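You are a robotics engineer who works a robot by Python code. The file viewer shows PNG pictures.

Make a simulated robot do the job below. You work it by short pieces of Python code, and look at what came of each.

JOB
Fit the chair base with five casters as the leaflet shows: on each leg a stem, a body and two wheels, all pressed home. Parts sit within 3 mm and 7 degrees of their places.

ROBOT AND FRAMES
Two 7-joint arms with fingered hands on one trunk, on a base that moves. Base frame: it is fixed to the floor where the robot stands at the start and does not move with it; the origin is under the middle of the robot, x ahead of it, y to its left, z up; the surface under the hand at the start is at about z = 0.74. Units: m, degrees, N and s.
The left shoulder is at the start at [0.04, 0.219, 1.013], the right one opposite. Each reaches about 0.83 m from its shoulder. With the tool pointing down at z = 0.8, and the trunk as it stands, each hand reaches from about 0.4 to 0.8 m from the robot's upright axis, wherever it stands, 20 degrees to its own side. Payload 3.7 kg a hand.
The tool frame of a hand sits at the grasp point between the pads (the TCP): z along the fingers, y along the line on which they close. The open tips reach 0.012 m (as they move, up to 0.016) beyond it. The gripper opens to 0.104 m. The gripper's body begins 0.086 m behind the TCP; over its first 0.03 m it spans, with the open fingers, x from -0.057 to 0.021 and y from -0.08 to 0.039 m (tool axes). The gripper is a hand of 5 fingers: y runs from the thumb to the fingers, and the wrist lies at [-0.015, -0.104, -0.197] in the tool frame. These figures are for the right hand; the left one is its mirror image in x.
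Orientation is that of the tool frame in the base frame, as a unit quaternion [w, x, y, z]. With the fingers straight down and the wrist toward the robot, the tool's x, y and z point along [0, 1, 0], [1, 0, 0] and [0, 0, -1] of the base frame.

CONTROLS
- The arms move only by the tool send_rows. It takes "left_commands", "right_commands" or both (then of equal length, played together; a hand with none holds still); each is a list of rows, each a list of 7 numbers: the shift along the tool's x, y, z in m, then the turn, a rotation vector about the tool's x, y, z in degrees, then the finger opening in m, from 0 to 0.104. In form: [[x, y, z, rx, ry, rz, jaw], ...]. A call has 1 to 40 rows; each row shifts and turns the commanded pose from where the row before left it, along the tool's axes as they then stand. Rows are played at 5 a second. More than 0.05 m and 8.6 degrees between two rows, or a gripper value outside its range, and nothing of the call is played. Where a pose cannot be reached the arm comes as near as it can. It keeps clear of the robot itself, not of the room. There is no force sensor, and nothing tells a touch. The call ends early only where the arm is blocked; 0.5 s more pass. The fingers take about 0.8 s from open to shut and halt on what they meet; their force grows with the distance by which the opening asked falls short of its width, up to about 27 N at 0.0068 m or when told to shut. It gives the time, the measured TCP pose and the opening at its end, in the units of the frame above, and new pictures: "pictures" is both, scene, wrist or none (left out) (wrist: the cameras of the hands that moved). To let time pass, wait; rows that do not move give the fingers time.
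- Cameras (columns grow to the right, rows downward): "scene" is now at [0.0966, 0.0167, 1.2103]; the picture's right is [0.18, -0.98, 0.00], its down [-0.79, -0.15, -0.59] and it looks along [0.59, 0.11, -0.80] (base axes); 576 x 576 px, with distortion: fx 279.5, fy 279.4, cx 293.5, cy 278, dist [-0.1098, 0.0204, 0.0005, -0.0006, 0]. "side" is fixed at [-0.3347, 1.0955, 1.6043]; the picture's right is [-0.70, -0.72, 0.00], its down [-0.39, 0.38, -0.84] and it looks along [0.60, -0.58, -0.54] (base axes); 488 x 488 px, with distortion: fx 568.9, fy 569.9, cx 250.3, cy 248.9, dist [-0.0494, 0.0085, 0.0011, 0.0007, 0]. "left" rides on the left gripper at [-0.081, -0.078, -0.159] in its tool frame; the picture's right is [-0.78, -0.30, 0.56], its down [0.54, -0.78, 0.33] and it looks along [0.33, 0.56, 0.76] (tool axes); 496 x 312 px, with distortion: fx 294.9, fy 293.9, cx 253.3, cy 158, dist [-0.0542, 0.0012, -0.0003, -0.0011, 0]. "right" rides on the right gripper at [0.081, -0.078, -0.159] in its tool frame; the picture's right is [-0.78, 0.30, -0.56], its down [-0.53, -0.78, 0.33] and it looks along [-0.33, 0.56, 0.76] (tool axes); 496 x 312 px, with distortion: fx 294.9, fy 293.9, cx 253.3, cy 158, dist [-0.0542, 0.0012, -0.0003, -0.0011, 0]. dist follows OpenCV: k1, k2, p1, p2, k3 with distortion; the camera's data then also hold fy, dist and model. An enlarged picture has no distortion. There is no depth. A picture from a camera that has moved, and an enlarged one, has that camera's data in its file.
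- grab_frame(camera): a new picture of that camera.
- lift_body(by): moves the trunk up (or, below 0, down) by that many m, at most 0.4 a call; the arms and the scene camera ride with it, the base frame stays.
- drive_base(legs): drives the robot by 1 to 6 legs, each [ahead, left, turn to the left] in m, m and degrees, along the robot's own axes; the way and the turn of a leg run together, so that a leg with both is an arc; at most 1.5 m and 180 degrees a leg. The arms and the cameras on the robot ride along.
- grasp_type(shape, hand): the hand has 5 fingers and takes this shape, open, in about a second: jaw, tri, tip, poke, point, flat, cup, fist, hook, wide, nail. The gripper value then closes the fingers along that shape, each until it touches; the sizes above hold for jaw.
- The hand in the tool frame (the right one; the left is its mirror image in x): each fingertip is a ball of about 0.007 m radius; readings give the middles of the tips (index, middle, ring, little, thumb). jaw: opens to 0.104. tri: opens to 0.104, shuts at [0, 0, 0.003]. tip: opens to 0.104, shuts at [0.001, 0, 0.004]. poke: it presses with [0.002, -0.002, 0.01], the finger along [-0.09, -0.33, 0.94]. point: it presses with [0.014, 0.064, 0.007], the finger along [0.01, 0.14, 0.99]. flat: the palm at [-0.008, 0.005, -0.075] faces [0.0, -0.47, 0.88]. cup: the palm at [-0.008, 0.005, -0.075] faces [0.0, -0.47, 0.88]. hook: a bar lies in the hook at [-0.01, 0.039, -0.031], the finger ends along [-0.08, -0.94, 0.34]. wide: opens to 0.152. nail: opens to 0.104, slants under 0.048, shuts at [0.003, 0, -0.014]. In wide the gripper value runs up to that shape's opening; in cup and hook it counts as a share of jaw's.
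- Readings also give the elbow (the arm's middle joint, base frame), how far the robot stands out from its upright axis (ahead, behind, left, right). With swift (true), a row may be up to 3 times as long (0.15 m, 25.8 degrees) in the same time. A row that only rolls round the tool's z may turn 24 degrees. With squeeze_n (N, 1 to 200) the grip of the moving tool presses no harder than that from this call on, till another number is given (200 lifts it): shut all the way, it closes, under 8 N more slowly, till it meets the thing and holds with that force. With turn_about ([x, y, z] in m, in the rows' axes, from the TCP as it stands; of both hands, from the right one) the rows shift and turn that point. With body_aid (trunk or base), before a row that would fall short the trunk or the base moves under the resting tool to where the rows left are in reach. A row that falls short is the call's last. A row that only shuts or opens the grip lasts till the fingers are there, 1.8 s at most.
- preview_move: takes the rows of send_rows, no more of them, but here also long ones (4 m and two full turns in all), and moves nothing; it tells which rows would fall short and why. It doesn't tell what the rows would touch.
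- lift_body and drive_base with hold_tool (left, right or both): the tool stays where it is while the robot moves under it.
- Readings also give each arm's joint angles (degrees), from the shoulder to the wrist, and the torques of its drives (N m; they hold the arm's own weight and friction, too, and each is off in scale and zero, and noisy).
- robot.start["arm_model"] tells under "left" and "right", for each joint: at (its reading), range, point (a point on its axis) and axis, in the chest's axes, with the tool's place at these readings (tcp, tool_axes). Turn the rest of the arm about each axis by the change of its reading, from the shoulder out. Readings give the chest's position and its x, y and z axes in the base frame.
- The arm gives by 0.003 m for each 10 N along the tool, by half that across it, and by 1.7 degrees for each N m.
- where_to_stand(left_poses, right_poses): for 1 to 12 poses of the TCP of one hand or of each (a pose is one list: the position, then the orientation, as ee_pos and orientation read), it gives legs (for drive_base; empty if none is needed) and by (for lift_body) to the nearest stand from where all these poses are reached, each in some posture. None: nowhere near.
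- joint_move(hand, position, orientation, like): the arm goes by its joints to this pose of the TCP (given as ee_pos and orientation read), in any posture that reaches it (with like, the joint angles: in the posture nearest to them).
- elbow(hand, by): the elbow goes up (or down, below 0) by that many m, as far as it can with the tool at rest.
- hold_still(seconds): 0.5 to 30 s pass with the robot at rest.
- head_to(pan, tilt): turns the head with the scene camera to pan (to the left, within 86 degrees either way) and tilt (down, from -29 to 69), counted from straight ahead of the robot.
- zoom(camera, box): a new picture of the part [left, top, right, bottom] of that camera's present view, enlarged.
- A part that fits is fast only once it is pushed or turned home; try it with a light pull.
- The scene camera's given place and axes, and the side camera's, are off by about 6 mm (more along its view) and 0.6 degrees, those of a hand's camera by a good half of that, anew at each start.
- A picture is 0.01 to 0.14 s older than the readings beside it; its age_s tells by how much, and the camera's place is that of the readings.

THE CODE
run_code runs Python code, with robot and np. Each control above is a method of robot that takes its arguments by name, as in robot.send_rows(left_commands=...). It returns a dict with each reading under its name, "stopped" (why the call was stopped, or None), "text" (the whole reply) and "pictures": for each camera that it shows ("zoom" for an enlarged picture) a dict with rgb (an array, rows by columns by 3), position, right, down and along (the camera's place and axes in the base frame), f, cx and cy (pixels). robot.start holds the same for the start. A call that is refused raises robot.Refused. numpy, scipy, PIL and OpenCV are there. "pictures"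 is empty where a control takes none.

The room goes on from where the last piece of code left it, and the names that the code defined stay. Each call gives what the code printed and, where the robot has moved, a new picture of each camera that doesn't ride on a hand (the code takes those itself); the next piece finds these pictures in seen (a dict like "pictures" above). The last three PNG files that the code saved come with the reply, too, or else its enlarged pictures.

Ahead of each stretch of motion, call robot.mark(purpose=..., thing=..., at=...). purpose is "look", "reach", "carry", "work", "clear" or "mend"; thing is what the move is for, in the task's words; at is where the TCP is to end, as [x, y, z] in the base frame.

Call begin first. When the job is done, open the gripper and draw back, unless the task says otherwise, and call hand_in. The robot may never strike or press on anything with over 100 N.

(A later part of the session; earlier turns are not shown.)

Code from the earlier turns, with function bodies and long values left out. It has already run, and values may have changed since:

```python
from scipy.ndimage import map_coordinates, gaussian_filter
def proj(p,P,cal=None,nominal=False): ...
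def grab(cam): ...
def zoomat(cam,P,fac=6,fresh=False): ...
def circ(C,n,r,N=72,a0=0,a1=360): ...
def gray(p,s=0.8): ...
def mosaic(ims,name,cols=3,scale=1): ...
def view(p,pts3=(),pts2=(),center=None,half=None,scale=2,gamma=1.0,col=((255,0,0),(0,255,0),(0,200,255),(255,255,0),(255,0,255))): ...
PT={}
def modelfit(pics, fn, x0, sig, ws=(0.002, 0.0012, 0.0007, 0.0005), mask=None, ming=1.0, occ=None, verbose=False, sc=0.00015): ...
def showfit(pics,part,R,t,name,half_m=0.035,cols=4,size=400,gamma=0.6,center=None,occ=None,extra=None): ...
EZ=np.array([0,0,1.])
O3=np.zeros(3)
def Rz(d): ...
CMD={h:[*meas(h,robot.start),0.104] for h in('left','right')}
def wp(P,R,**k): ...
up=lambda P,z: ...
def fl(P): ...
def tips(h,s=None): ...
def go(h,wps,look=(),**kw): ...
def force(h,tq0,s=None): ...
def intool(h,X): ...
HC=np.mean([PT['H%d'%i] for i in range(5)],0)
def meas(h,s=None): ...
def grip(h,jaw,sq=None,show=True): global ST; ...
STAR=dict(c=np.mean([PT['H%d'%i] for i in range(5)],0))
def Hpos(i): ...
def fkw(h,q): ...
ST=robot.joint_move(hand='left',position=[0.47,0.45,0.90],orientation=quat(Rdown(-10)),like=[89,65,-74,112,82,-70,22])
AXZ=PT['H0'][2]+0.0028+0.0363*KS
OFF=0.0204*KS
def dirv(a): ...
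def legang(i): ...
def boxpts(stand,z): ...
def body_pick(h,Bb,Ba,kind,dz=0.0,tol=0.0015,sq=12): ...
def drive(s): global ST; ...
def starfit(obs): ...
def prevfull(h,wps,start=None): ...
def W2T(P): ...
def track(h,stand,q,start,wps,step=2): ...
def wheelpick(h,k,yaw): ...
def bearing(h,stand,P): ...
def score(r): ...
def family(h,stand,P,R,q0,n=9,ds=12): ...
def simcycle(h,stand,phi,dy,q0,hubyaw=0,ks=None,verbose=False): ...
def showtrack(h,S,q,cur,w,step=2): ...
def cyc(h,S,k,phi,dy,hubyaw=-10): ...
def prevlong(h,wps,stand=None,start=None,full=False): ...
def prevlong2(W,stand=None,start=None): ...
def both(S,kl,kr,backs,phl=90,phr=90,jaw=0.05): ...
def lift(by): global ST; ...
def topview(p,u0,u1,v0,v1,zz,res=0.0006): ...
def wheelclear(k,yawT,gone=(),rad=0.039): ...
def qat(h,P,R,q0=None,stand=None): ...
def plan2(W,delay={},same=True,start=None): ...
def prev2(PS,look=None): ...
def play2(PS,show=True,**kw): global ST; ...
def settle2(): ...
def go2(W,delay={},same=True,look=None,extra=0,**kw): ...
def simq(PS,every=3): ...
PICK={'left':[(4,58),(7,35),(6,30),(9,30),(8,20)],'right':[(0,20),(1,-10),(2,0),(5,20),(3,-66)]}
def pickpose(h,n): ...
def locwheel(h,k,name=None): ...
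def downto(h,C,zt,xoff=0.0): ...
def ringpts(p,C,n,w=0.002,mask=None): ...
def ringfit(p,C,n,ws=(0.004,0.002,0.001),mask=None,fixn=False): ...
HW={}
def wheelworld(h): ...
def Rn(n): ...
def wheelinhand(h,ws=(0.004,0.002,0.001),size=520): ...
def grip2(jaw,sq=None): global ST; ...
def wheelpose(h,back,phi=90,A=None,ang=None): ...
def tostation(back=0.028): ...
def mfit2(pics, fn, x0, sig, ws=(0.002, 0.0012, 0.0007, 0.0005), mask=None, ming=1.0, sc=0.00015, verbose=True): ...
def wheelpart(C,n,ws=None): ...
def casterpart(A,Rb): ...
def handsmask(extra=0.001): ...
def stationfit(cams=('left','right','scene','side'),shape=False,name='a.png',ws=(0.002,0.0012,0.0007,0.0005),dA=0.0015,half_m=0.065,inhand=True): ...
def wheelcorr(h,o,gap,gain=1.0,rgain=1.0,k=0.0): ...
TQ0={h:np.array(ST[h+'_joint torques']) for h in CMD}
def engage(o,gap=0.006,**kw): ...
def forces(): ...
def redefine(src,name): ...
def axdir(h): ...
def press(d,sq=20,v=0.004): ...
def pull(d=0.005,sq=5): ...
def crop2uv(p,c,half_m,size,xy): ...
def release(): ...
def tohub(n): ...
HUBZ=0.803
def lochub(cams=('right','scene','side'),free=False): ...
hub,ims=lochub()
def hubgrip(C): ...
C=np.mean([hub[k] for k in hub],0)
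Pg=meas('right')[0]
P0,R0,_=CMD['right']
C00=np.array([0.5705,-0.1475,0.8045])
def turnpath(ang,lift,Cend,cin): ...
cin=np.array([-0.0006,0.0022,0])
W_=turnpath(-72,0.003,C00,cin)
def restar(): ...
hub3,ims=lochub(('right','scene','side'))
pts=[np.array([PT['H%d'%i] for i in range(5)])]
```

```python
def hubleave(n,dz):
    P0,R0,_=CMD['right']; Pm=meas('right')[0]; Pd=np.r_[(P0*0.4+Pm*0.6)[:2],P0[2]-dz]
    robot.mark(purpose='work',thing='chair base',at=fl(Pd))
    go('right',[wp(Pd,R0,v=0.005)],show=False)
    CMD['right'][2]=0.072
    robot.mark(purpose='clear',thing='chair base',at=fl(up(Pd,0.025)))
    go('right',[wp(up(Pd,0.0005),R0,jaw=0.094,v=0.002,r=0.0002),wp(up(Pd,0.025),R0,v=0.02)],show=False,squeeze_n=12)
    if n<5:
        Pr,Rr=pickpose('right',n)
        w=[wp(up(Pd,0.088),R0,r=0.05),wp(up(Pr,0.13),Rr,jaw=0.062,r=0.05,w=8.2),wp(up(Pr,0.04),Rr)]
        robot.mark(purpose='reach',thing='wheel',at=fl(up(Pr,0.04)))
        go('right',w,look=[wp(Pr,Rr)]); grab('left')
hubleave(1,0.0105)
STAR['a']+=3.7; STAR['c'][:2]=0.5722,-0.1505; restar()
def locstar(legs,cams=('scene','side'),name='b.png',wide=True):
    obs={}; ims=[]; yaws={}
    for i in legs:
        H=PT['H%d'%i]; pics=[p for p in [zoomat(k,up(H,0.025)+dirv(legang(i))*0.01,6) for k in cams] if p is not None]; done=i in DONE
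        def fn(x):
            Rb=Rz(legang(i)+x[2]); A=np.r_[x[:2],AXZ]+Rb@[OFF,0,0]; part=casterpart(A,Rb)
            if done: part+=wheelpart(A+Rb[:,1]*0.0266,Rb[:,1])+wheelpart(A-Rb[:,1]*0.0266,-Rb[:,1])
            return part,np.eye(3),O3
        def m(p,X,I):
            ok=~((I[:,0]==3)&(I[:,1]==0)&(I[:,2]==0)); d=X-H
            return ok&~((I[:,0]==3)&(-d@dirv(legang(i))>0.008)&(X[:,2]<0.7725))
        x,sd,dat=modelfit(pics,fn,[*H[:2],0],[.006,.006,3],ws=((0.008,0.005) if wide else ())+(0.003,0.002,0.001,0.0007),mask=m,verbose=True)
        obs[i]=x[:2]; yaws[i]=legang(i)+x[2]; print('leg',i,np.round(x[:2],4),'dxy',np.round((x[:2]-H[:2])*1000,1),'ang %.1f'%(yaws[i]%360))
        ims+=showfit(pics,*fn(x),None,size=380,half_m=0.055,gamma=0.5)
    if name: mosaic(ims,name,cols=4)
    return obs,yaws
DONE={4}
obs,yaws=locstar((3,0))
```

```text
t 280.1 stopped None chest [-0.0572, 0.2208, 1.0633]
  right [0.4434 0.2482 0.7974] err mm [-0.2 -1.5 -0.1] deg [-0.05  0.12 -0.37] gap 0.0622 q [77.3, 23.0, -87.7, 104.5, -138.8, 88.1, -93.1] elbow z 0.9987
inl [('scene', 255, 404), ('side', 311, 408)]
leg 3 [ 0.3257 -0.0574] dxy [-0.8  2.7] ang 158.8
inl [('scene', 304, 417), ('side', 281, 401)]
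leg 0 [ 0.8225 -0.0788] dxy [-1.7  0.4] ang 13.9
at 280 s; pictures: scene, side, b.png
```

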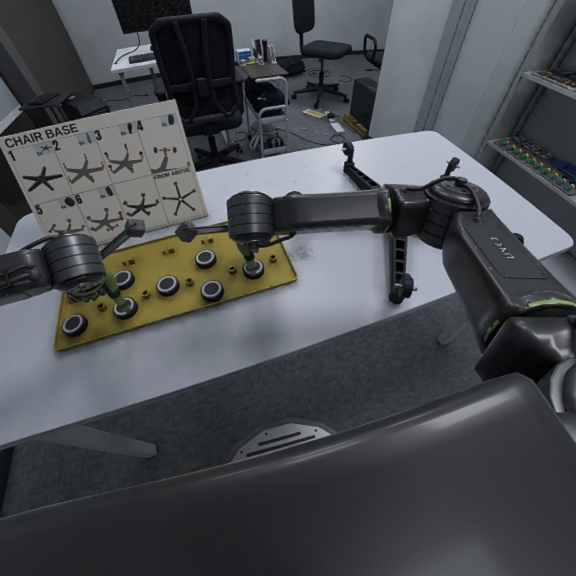

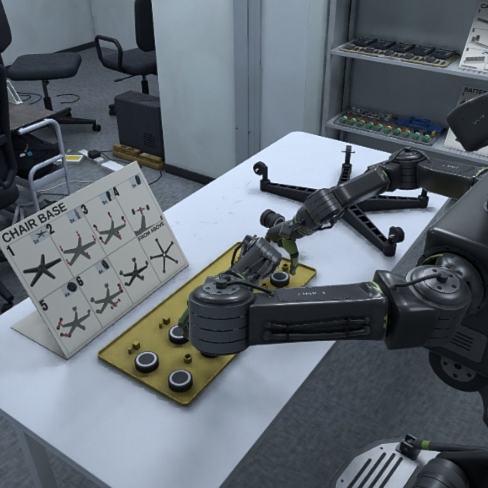

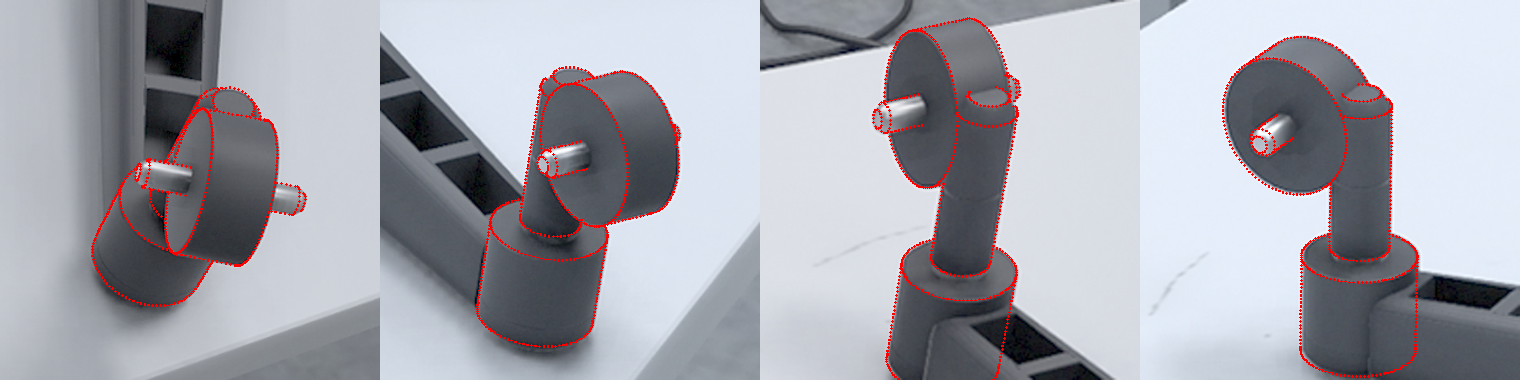

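```python
starfit(obs); AX=dict(A=np.r_[obs[3],AXZ]+dirv(yaws[3])*OFF,ang=yaws[3]); print(AX,legang(3)%360)
def pickwheels(n):
    ks={h:PICK[h][n][0] for h in CMD}; C={}; ims=[]
    for h in CMD: grab(h); C[h],a=locwheel(h,ks[h])
    T={'left':downto('left',C['left'],0.757,0.0005),'right':downto('right',C['right'],0.758,-0.0005)}
    for h in CMD: T[h]=(T[h][0]+T[h][1]@[0,0.0012,0],T[h][1])
    robot.mark(purpose='reach',thing='wheel',at=fl(T['right'][0]))
    go2({h:[wp(*T[h],v=0.018)] for h in CMD})
    ok=True
    for h in CMD:
        P,R=meas(h); HW[h]=((C[h]-P)@R,EZ@R); ims.append(wheelinhand(h)); w=HW[h][0]
        ok&=abs(w[0])<0.002 and abs(w[1]+0.0015)<0.0035 and -0.0052<w[2]<-0.0008
    if ok:
        grip2(0,12); ims=[wheelinhand(h) for h in CMD]
    else: print('NOT CLOSED')
    mosaic(ims,'a.png'); return ok
ok=pickwheels(1)
```

```text
star fit res mm [0.41 0.41] moved [-1.6  1.6] turned -0.26
{'A': array([ 0.3066, -0.05  ,  0.8138]), 'ang': np.float64(-201.19101422132405)} 159.52997470024914
left wheel 7 vs map [-0.1 -0.7  0. ] r 16.48 in tool [-2.  -1.6 36.2]
right wheel 1 vs map [ 1.1 -1.5  0. ] r 16.78 in tool [-0.   1.4 35.8]
t 282.0 stopped None chest [-0.0572, 0.2207, 1.0635]
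  left [0.3748 0.5345 0.7589] err mm [-1.5  1.   2.2] deg [0.01 0.13 0.09] gap 0.0625 q [91.9, 49.6, -114.2, 116.3, 45.6, -83.9, 117.0] elbow z 1.0612
  right [0.446  0.25   0.7569] err mm [-0.1 -0.3 -1.2] deg [-0.06  0.22 -0.31] gap 0.0622 q [72.9, 22.4, -89.4, 101.7, -143.5, 84.7, -92.7] elbow z 0.9761
left wheel in tool [ 1.2 -0.3 -3.2] tilt deg [ 0.1 -0. ] world n [0.    0.001 1.   ] inl 170/180 rms 0.054 bias -0.02
right wheel in tool [ 0.2 -2.6 -5.4] tilt deg [-0.5 -0.2] world n [-0.    -0.008  1.   ] inl 146/180 rms 0.082 bias 0.07
NOT CLOSED
at 282 s; pictures: scene, side, a.png
```

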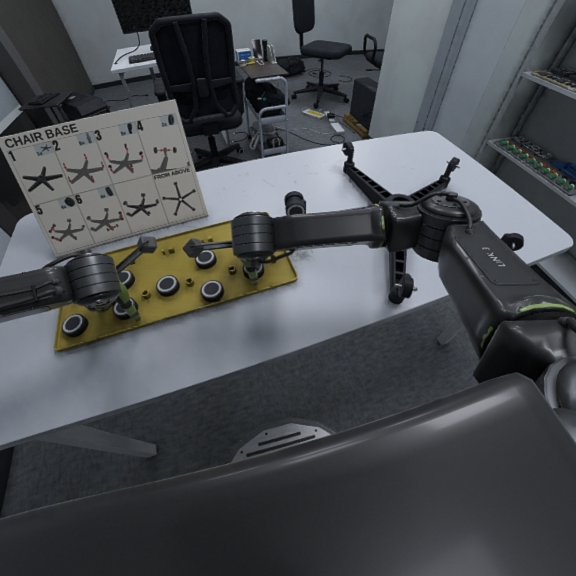

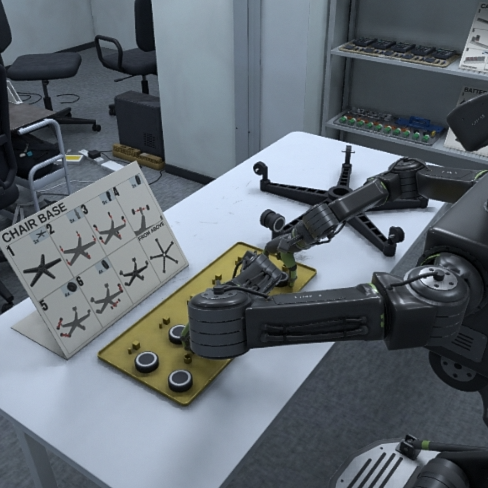

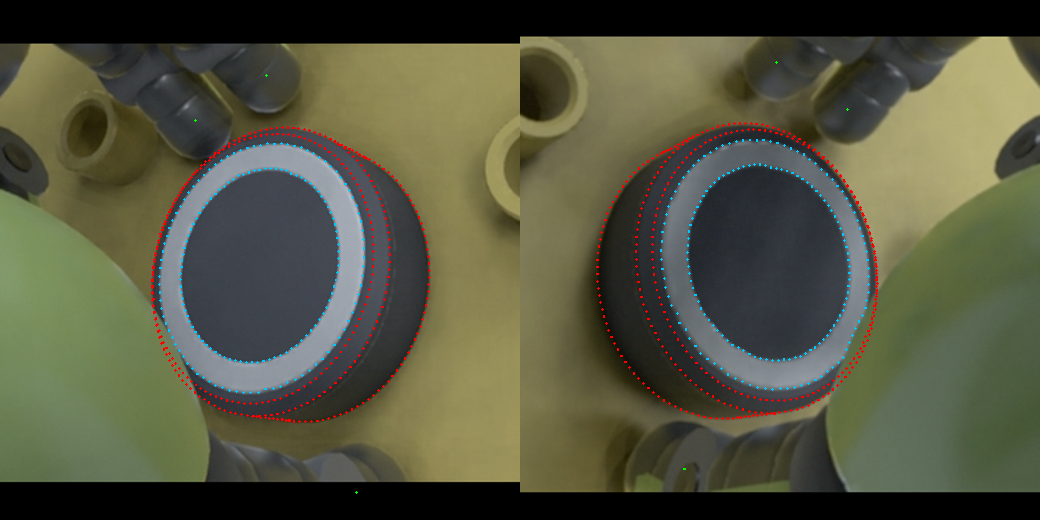

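```python
grip2(0,12); ims=[wheelinhand(h) for h in CMD]; mosaic(ims,'b.png')
HOME=0.00855+0.01706
def carry(back=0.024):
    W_=tostation(back); LOOK={h:[wp(*wheelpose(h,-0.016))] for h in CMD}
    robot.mark(purpose='carry',thing='wheel',at=fl(W_['right'][-1]['P']))
    go2(W_,look=LOOK)
    return stationfit(ws=(0.003,0.0018,0.001,0.0005))
if all(np.abs(np.degrees(HW[h][1][:2])).max()<4 for h in CMD): o=carry()
```

```text
t 283.3 stopped None chest [-0.0572, 0.2207, 1.0635]
  left [0.3748 0.5344 0.7589] err mm [-1.5  1.   2.2] deg [-0.    0.16  0.07] gap 0.0425 q [91.9, 49.5, -114.2, 116.3, 45.7, -83.9, 117.0] elbow z 1.0612
  right [0.4461 0.25   0.757 ] err mm [-0.  -0.4 -1.1] deg [-0.06  0.22 -0.32] gap 0.0432 q [72.9, 22.4, -89.4, 101.6, -143.5, 84.7, -92.7] elbow z 0.9761
[[-0.0091, 0.027, 0.004], [0.0088, 0.0285, 0.0038], [0.0249, -0.0069, -0.0572], [0.0359, -0.0073, -0.0648], [0.0004, -0.031, 0.0024]] [[0.0083, 0.0281, 0.0038], [-0.0092, 0.0277, 0.0043], [-0.025, -0.0068, -0.0565], [-0.0361, -0.0078, -0.063], [-0.0009, -0.0318, 0.003]]
left wheel in tool [ 1.4 -1.2 -3.4] tilt deg [0.2 0.4] world n [0.006 0.007 1.   ] inl 164/176 rms 0.051 bias -0.02
right wheel in tool [ 0.  -0.7 -5.6] tilt deg [-0.9  0.9] world n [ 0.02  -0.014  1.   ] inl 122/180 rms 0.074 bias 0.07
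t 289.5 stopped None chest [-0.0585, 0.2163, 1.0619]
  left [ 0.3237 -0.0077  0.8141] err mm [-0.9 -0.3  1.5] deg [ 0.51  0.16 -0.04] gap 0.0418 q [67.3, -2.6, -86.0, 71.4, 110.6, -53.9, 119.7] elbow z 0.9393
  right [ 0.2892 -0.0933  0.8147] err mm [-1.3 -2.3  1.8] deg [ 0.11  0.09 -0.03] gap 0.0411 q [56.3, 107.7, -94.6, 113.8, -24.3, 42.8, -107.3] elbow z 1.1031
left wheel in tool [ 1.5 -1.9 -3.6] tilt deg [1.3 0.2] world n [0.343 0.939 0.011] inl 159/172 rms 0.062 bias -0.03
right wheel in tool [-0.1 -0.9 -4.7] tilt deg [-0.2  0.6] world n [-0.35  -0.937  0.005] inl 146/172 rms 0.060 bias -0.02
inl [('left', 616, 744), ('right', 577, 720), ('scene', 702, 852), ('side', 632, 768)]
caster moved [ 0.2 -1.3  0.2] ang 159.2 tilt [0.6 0.9] z 0.8140 | cams {'left': [-1.2, 0.6, -1.8], 'right': [0.1, 2.1, 0.1], 'scene': [0.8, -2.1, -1.2], 'side': [0.0, -0.8, 0.3]}
  left hole vs axle: out 2.3 up -0.5 | gap to disc 24.5 | face tilt out 0.7 up 0.5 sd [0.34 0.39 0.28] vs hand [ 0.1  1.1 -0.9]
  right hole vs axle: out 2.2 up 1.3 | gap to disc 22.3 | face tilt out 0.3 up 1.6 sd [0.34 0.41 0.28] vs hand [-0.2  0.5 -0.6]
at 289 s; pictures: scene, side, b.png, a.png
```

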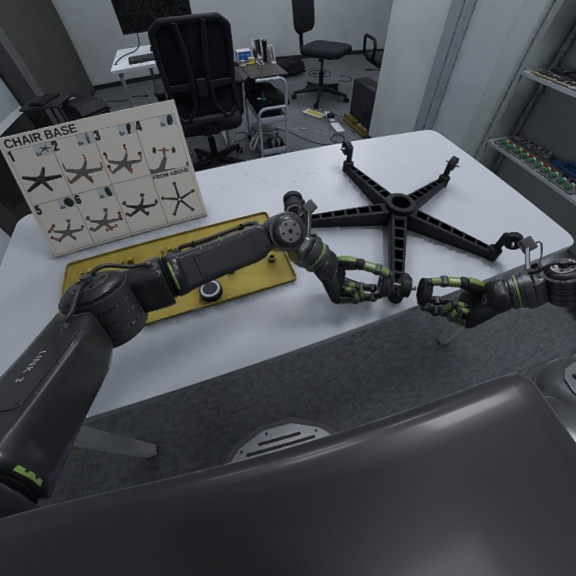

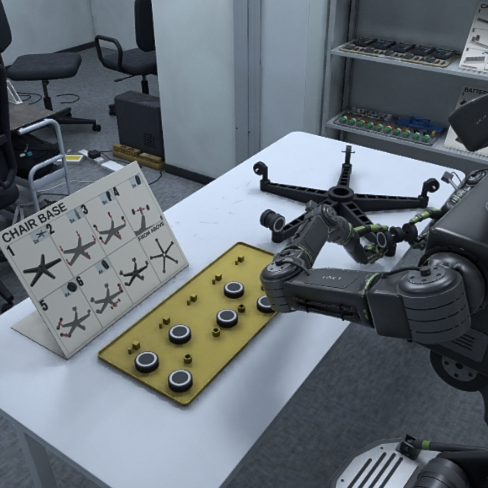

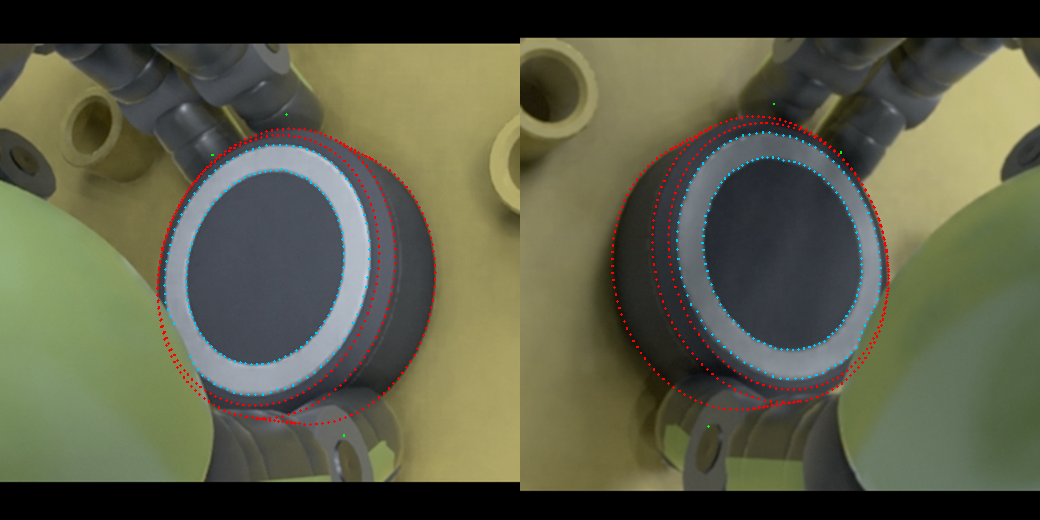

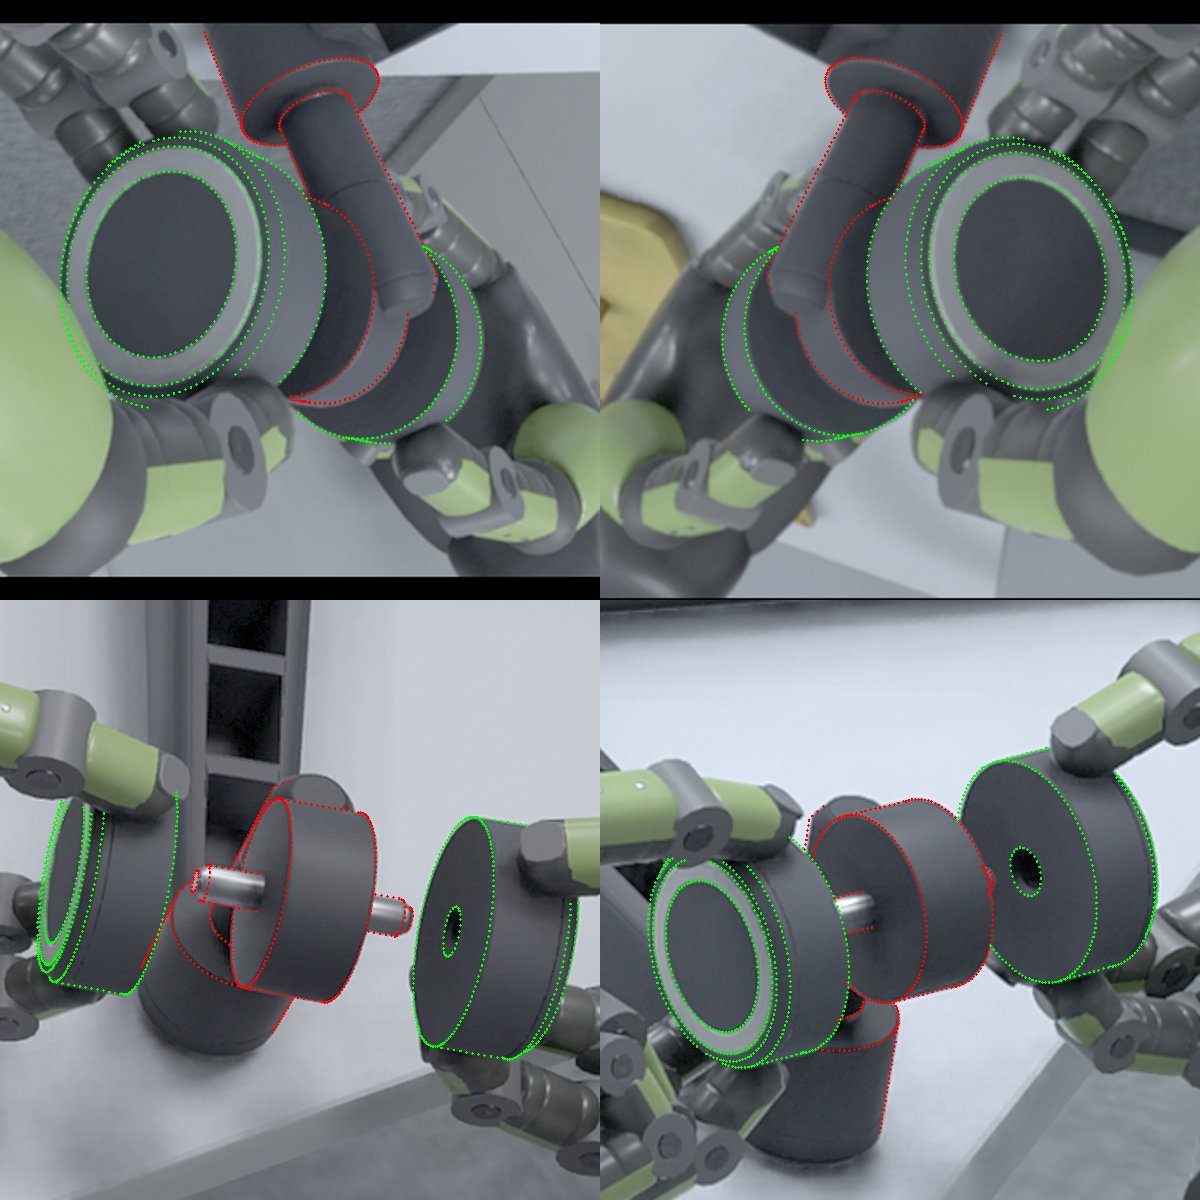

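```python
def engage(o,gap=0.0065,**kw):
    W={}
    for h in CMD:
        g=o[h+'_e'][1]; P1,R1=wheelcorr(h,o,max(min(g,0.017),gap),gain=0.95,rgain=0.6,k=0.15); P2,R2=wheelcorr(h,o,gap,gain=0.95,rgain=0.6,k=0.15)
        W[h]=[wp(P1,R1,v=0.004,w=2,r=0.0005),wp(P2,R2,v=0.003)]
    robot.mark(purpose='work',thing='wheel',at=fl(W['right'][-1]['P']))
    go2(W,**kw)
TQ0={h:np.array(ST[h+'_joint torques']) for h in CMD}
engage(o); forces()
o=stationfit(ws=(0.0025,0.0015,0.001,0.0005))
```

```text
t 291.1 stopped None chest [-0.059, 0.2171, 1.0627]
  left [ 0.3197 -0.026   0.8141] err mm [-0.4 -1.   1. ] deg [ 0.23  0.18 -0.08] gap 0.0409 q [67.5, -5.6, -87.0, 68.5, 111.8, -53.1, 118.7] elbow z 0.9446
  right [ 0.2975 -0.077   0.8115] err mm [-0.5 -0.  -0.3] deg [ 0.01 -0.08 -0.01] gap 0.0411 q [56.4, 105.6, -94.8, 114.7, -23.9, 40.3, -107.0] elbow z 1.0988
F (out,axle,up) {'left': [-2.1, 2.3, -1.2], 'right': [0.3, 0.4, 0.5]}
left wheel in tool [ 1.7 -1.9 -3.3] tilt deg [-0.8  0.3] world n [ 0.385  0.923 -0.   ] inl 160/171 rms 0.063 bias -0.01
right wheel in tool [-0.1 -1.1 -4.6] tilt deg [-0.   0.4] world n [-0.344 -0.939 -0.01 ] inl 153/172 rms 0.061 bias -0.04
inl [('left', 537, 612), ('right', 518, 578), ('scene', 595, 684), ('side', 574, 671)]
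caster moved [-0.3  0.8  0.1] ang 159.3 tilt [0.2 0.6] z 0.8141 | cams {'left': [-1.2, 0.9, -2.3], 'right': [-0.5, 1.0, 1.2], 'scene': [1.0, -1.7, -1.1], 'side': [0.1, -0.7, 0.1]}
  left hole vs axle: out -0.3 up -0.4 | gap to disc 6.1 | face tilt out -1.6 up 0.0 sd [0.34 0.4  0.28] vs hand [ 0.2  0.6 -0.4]
  right hole vs axle: out -0.1 up -0.7 | gap to disc 5.9 | face tilt out 0.1 up 0.4 sd [0.34 0.41 0.28] vs hand [-0.5 -0.7  0.8]
at 291 s; pictures: scene, side, a.png
```

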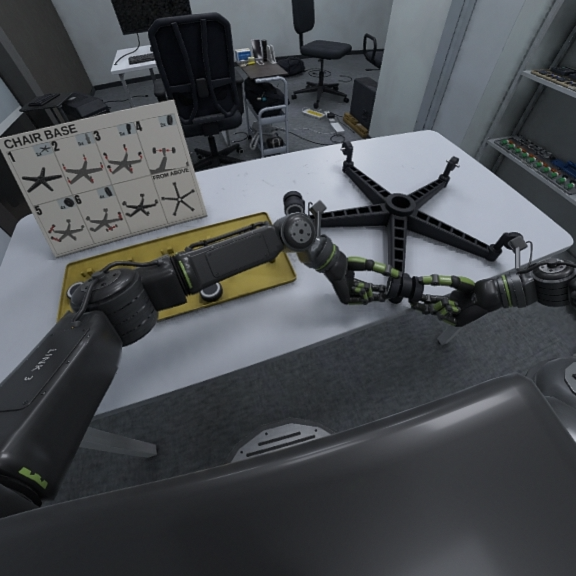

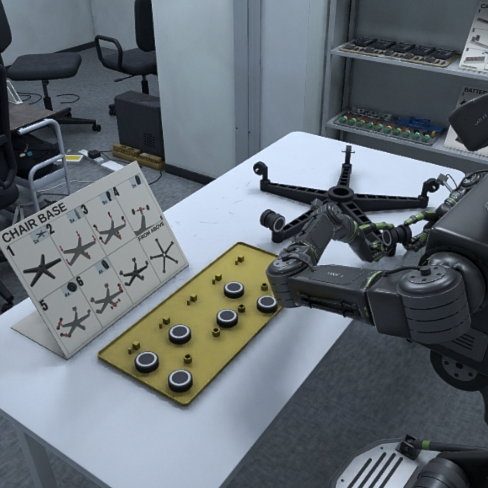

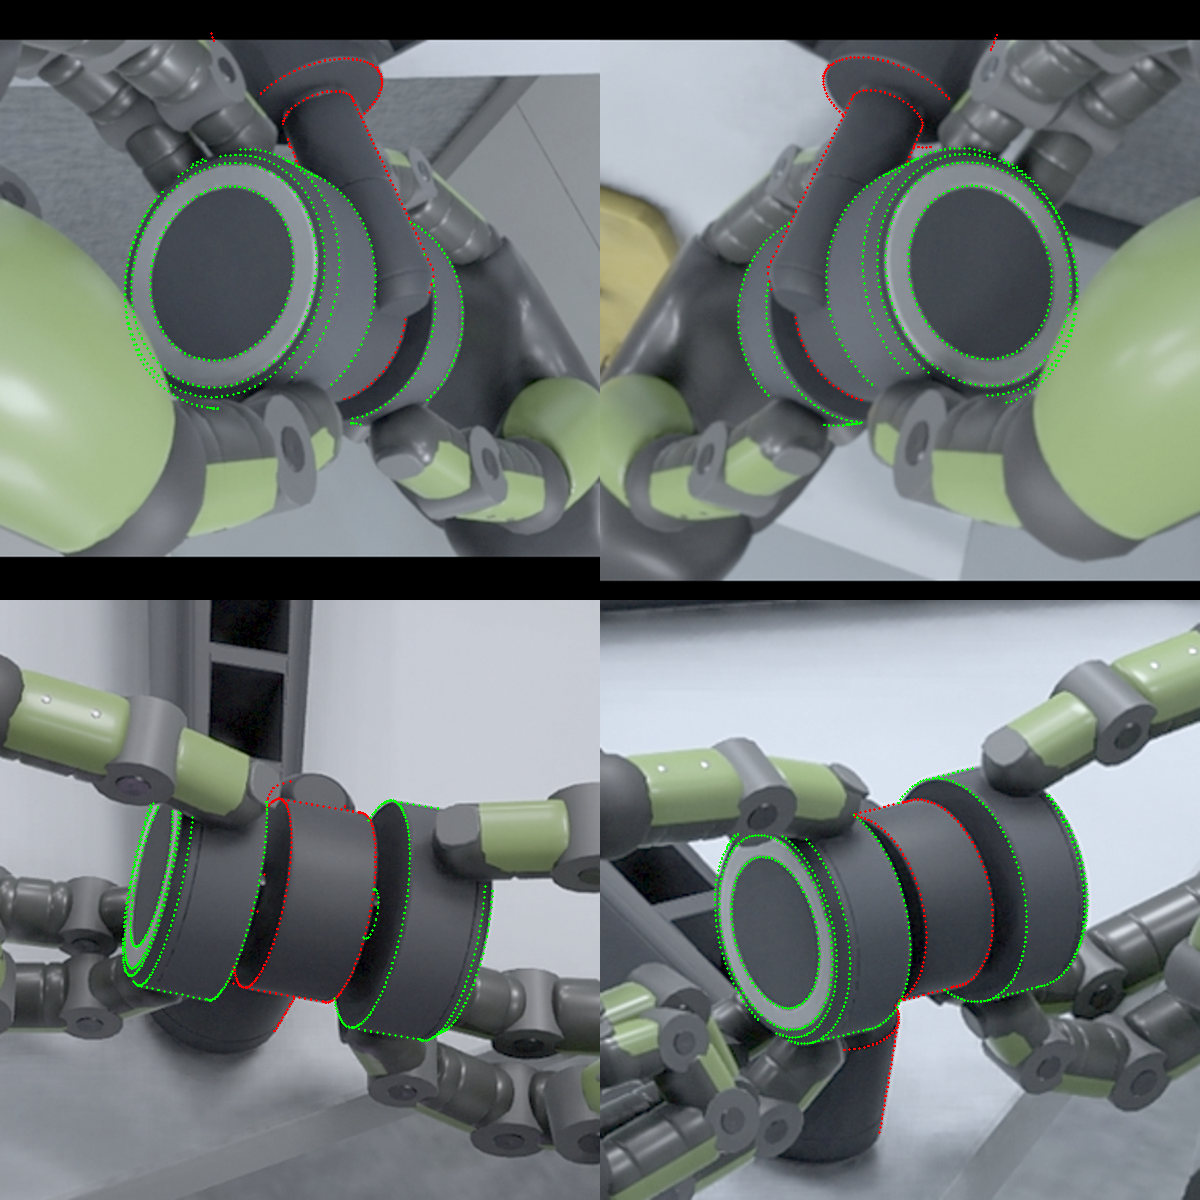

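```python
def presspull(o,over=0.0125):
    press({h:o[h+'_e'][1]+over for h in CMD},sq=22)
    o=stationfit(ws=(0.0025,0.0015,0.001,0.0005),name='b.png')
    if all(o[h+'_e'][1]<0.0014 for h in CMD):
        pull(); o=stationfit(ws=(0.0025,0.0015,0.001,0.0005))
    else: print('NOT HOME')
    return o
o=presspull(o)
```

```text
t 292.5 stopped None chest [-0.0597, 0.2175, 1.0625]
  left [ 0.3184 -0.0324  0.8132] err mm [4.7 9.9 0.2] deg [0.47 0.3  0.39] gap 0.0395 q [67.3, -6.9, -86.9, 67.2, 111.3, -53.0, 119.2] elbow z 0.9421
  right [ 0.3021 -0.0704  0.8124] err mm [ -2.5 -10.6   0.6] deg [-0.19  0.04 -0.61] gap 0.0386 q [55.8, 104.9, -93.8, 115.5, -24.9, 38.6, -105.0] elbow z 1.0969
F (out,axle,up) {'left': [-2.1, 21.1, -1.4], 'right': [-1.9, -21.7, 1.3]}
[[-0.0079, 0.0234, 0.0045], [0.009, 0.0251, 0.0036], [0.0247, -0.0038, -0.0649], [0.0372, -0.0056, -0.0712], [0.0009, -0.0327, 0.0037]] [[0.0086, 0.0265, 0.004], [-0.0092, 0.025, 0.0021], [-0.0264, -0.0038, -0.0666], [-0.0371, -0.0051, -0.0703], [0.0008, -0.0308, 0.0034]]
left wheel in tool [ 2.5 -3.1 -5.3] tilt deg [-0.3  0.6] world n [ 0.37   0.929 -0.002] inl 144/166 rms 0.067 bias -0.02
right wheel in tool [-0.1 -1.5 -6.4] tilt deg [-0.6  0.5] world n [-0.364 -0.931 -0.006] inl 152/168 rms 0.056 bias -0.04
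inl [('left', 495, 561), ('right', 435, 524), ('scene', 511, 603), ('side', 511, 594)]
caster moved [1.2 0.2 0.2] ang 158.2 tilt [0.5 1.9] z 0.8142 | cams {'left': [-0.9, 0.4, -2.4], 'right': [-1.8, 0.7, 0.5], 'scene': [0.9, -1.6, -1.0], 'side': [0.2, -0.7, 0.1]}
  left hole vs axle: out -0.3 up 0.2 | gap to disc 1.0 | face tilt out 0.2 up -0.1 sd [0.34 0.4  0.28] vs hand [0.9 0.  0.2]
  right hole vs axle: out -0.3 up -0.2 | gap to disc 1.1 | face tilt out 0.2 up 0.4 sd [0.34 0.41 0.28] vs hand [-1.3  0.2 -0.9]
t 293.5 stopped None chest [-0.059, 0.2184, 1.062]
  left [ 0.3179 -0.0309  0.8137] err mm [-1.7 -3.3  0.7] deg [ 0.34  0.3  -0.19] gap 0.0411 q [67.2, -6.3, -86.7, 68.0, 111.3, -53.3, 118.9] elbow z 0.9429
  right [ 0.2991 -0.0735  0.813 ] err mm [0.4 1.  1.2] deg [0.09 0.06 0.09] gap 0.0414 q [55.9, 105.2, -94.1, 115.0, -24.2, 39.8, -106.3] elbow z 1.0949
F (out,axle,up) {'left': [-0.6, -1.8, 0.7], 'right': [-0.7, 4.0, 2.0]}
[[-0.009, 0.026, 0.0044], [0.0098, 0.0272, 0.004], [0.0247, -0.0038, -0.0649], [0.0372, -0.0056, -0.0712], [-0.0005, -0.0321, 0.0033]] [[0.0087, 0.0273, 0.0039], [-0.0092, 0.0269, 0.0047], [-0.0264, -0.0038, -0.0666], [-0.0371, -0.0051, -0.0703], [0.0008, -0.0308, 0.0034]]
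left wheel in tool [ 1.9 -2.3 -2.8] tilt deg [0.8 0.3] world n [0.36  0.933 0.001] inl 157/172 rms 0.055 bias -0.03
right wheel in tool [-0.  -1.2 -4. ] tilt deg [-0.7  0.3] world n [-0.354 -0.935 -0.008] inl 153/174 rms 0.063 bias -0.04
inl [('left', 515, 577), ('right', 481, 569), ('scene', 517, 624), ('side', 525, 622)]
caster moved [-0.6 -0.7 -0.1] ang 158.9 tilt [0.7 1.3] z 0.8141 | cams {'left': [-1.2, 0.9, -2.1], 'right': [-0.4, 1.5, 0.2], 'scene': [1.0, -2.1, -1.2], 'side': [-0.0, -0.9, 0.3]}
  left hole vs axle: out -0.1 up 0.2 | gap to disc 1.0 | face tilt out 0.2 up -0.2 sd [0.34 0.4  0.28] vs hand [0.3 1.  0.6]
  right hole vs axle: out -0.1 up 0.1 | gap to disc 1.0 | face tilt out 0.3 up 0.3 sd [0.34 0.41 0.28] vs hand [ 1.4  0.7 -0.5]
at 293 s; pictures: scene, side, b.png, a.png
```

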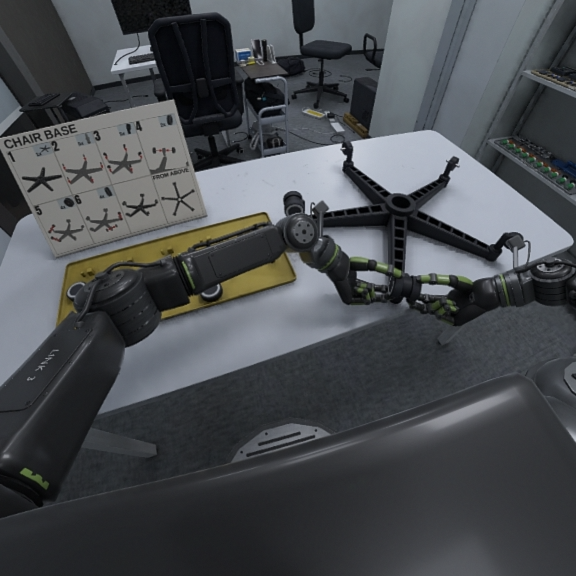

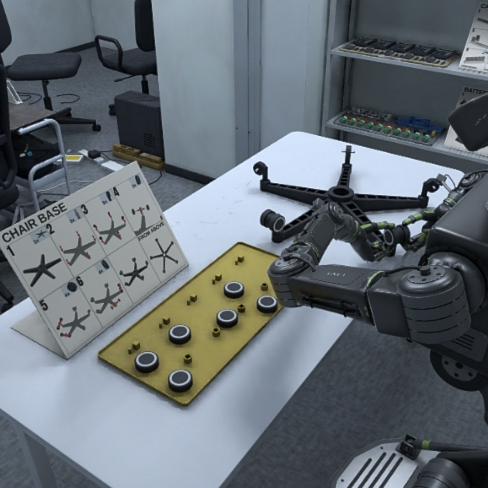

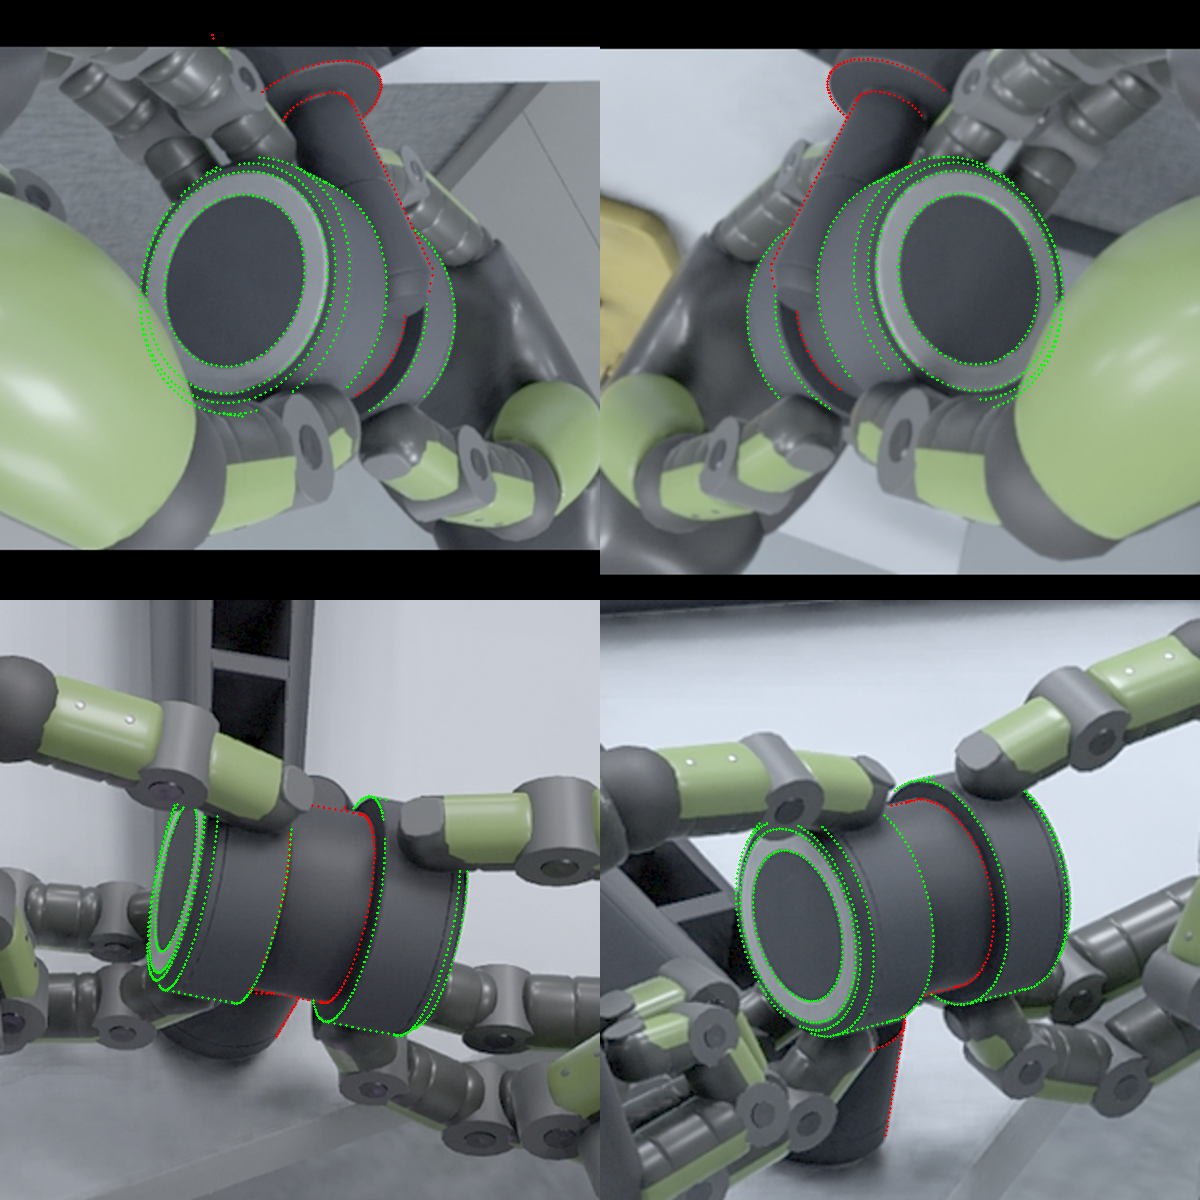

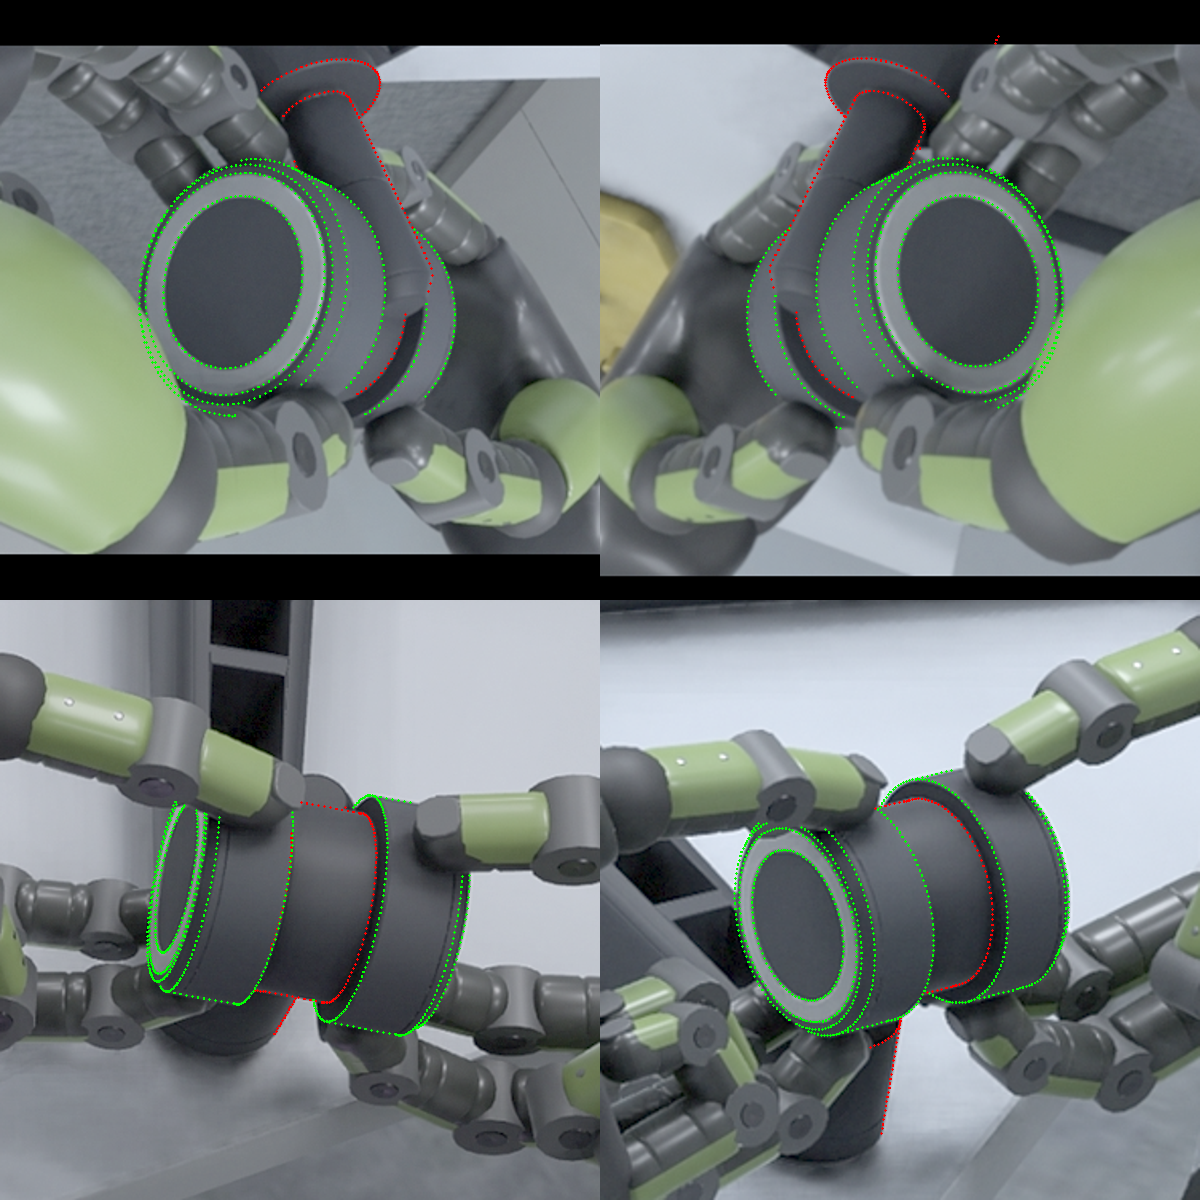

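```python
DONE.add(3)
def release():
    W={}
    for h in CMD:
        CMD[h][2]=0.044; P,R=CMD[h][:2]; a=axdir(h)
        W[h]=[wp(up(P-a*0.004,0.001),R,jaw=0.055,v=0.003,r=0.0005),wp(up(P-a*0.028,0.002),R,jaw=0.062,v=0.02)]
    robot.mark(purpose='clear',thing='wheel',at=fl(W['right'][-1]['P']))
    go2(W,squeeze_n=12,show=False)
release()
W_,LOOK=tohub(2)
robot.mark(purpose='reach',thing='chair base',at=fl(W_['right'][-1]['P']))
go2(W_,look=LOOK)
hub,ims=lochub(); mosaic(ims,'a.png')
```

```text
t 299.7 stopped None chest [-0.0575, 0.218, 1.06]
  left [0.4558 0.5577 0.8   ] err mm [ 0.6 -0.7  2.5] deg [ 0.13  0.23 -0.16] gap 0.0625 q [98.0, 46.2, -112.7, 100.2, 54.1, -74.7, 98.7] elbow z 1.0871
  right [ 0.5687 -0.1504  0.8319] err mm [-1.9 -1.5 -1.1] deg [-0.07  0.24 -0.15] gap 0.0964 q [67.0, 64.1, -62.1, 81.2, -115.3, 61.2, -155.5] elbow z 1.0081
inl [('right', 168, 263)]
right hub [ 0.5712 -0.151 ] vs map [ 0.6 -2.1] in tool [-0.6  2.6 27.4]
inl [('scene', 197, 257)]
scene hub [ 0.5721 -0.15  ] vs map [ 1.5 -1.1] in tool [ 0.4  3.5 27.4]
inl [('side', 260, 323)]
side hub [ 0.5724 -0.152 ] vs map [ 1.8 -3.1] in tool [-1.6  3.8 27.4]
at 300 s; pictures: scene, side, a.png
```

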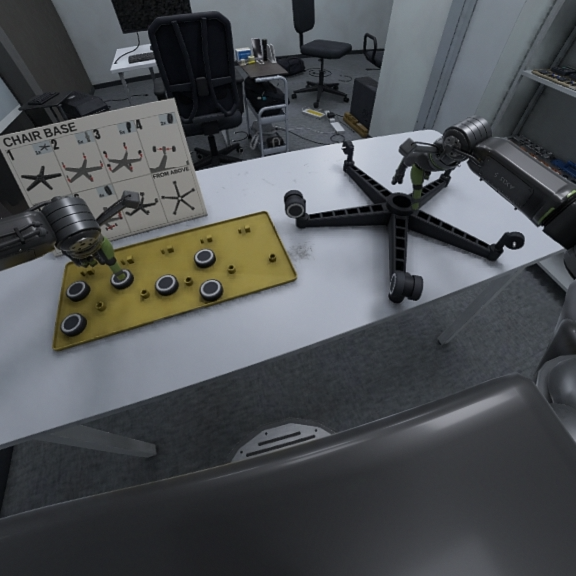

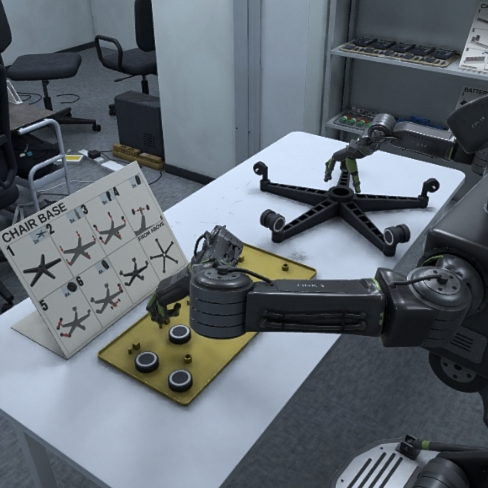

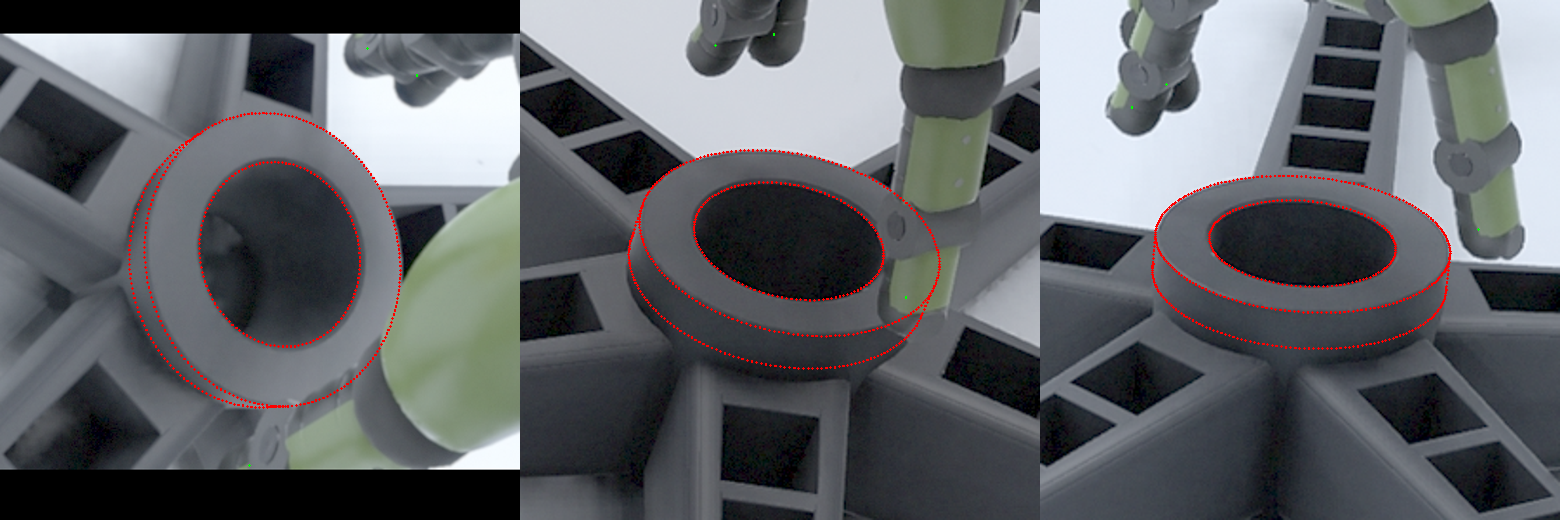

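```python
def hubturn(C,ang,lift=0.011):
    P,R=meas('right'); Pc,Rc=CMD['right'][:2]; tgt=np.r_[(C-R@[-0.0005,0.0012,0])[:2],HUBZ-0.0008]; T=Pc+(tgt-P)
    robot.mark(purpose='reach',thing='chair base',at=fl(T))
    go('right',[wp(T,Rc,jaw=0.094,v=0.015)],look=[wp(up(T,lift),Rz(ang/2)@Rc),wp(up(T,lift),Rz(ang)@Rc)])
    print('hub in tool',np.round(intool('right',C)*1000,1))
    grip('right',0,27); TQ0['right']=np.array(ST['right_joint torques'])
    if not 0.07<ST['right_finger_gap']<0.08: print('BAD GRIP'); return
    P0,R0,_=CMD['right']; cin=np.array([0.0005,0.0018,0]); W=[wp(up(P0,lift-0.002),R0,v=0.005,r=0.002)]+turnpath(ang,lift,C00+[0,0.002,0],cin)
    robot.mark(purpose='work',thing='chair base',at=fl(W[-1]['P']))
    go('right',W,extra=1); print('F',force('right',TQ0['right']),ST['right_fingertips'])
def starangle(cam='side',rng=12):
    # angle of the star from the dark legs on the pale table
    p=grab(cam); g=gray(p,0.6); best=[]
    for d in np.arange(-rng,rng+.01,0.25):
        X=np.array([np.r_[(HC+dirv(legang(i)+d)*r)[:2],0.76] for i in range(5) for r in np.arange(0.15,0.275,0.005)]); q=proj(p,X)
        best.append((map_coordinates(g,[q[:,1],q[:,0]],order=1,mode='nearest').clip(60,None).mean(),d))
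    b=np.array(best); w=np.clip(b[:,0].min()+6-b[:,0],0,None); return (b[:,1]*w).sum()/w.sum()
C=np.mean([hub[k] for k in hub],0); hubturn(C,-78)
STAR['a']-=74; restar(); print('angle off',starangle('side'),starangle('scene'))
pts=[np.array([PT['H%d'%i] for i in range(5)])]
mosaic([view(zoomat('scene',HC,2.2),pts,scale=1.3),view(zoomat('side',HC,2.2),pts,scale=1.5)],'a.png')
```

```text
t 300.8 stopped None chest [-0.0575, 0.218, 1.06]
  right [ 0.5706 -0.1497  0.8023] err mm [-2.  -0.7 -1. ] deg [-0.02  0.26 -0.2 ] gap 0.0944 q [64.1, 63.3, -63.0, 79.8, -116.5, 57.3, -154.9] elbow z 0.9985
hub in tool [-1.3  1.3 -2.2]
t 302.5 stopped None chest [-0.0573, 0.218, 1.06]
  right [ 0.5707 -0.1496  0.8022] err mm [-1.9 -0.5 -1.1] deg [-0.01  0.35 -0.18] gap 0.0717 q [64.1, 63.2, -63.0, 79.8, -116.4, 57.4, -155.0] elbow z 1.0004
[[0.0089, 0.042, 0.0037], [-0.0093, 0.0425, 0.0036], [-0.0246, -0.0067, -0.0597], [-0.0358, -0.0081, -0.0669], [-0.0003, -0.0434, 0.0034]]
t 307.3 stopped None chest [-0.0533, 0.2176, 1.0644]
  right [ 0.5681 -0.1452  0.8051] err mm [-1.6 -1.3 -9.2] deg [0.18 0.35 0.11] gap 0.07 q [74.0, 44.1, -72.3, 68.4, -138.8, 101.5, -77.0] elbow z 1.0033
F [-2.4971  2.6811 26.4789] [[0.01, 0.042, 0.0038], [-0.0098, 0.0414, 0.0046], [-0.0249, -0.0054, -0.0656], [-0.0374, -0.0064, -0.0711], [0.0012, -0.0428, 0.0025]]
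angle off -3.9958476121221307 -3.5533070545607446
at 307 s; pictures: scene, side, a.png
```

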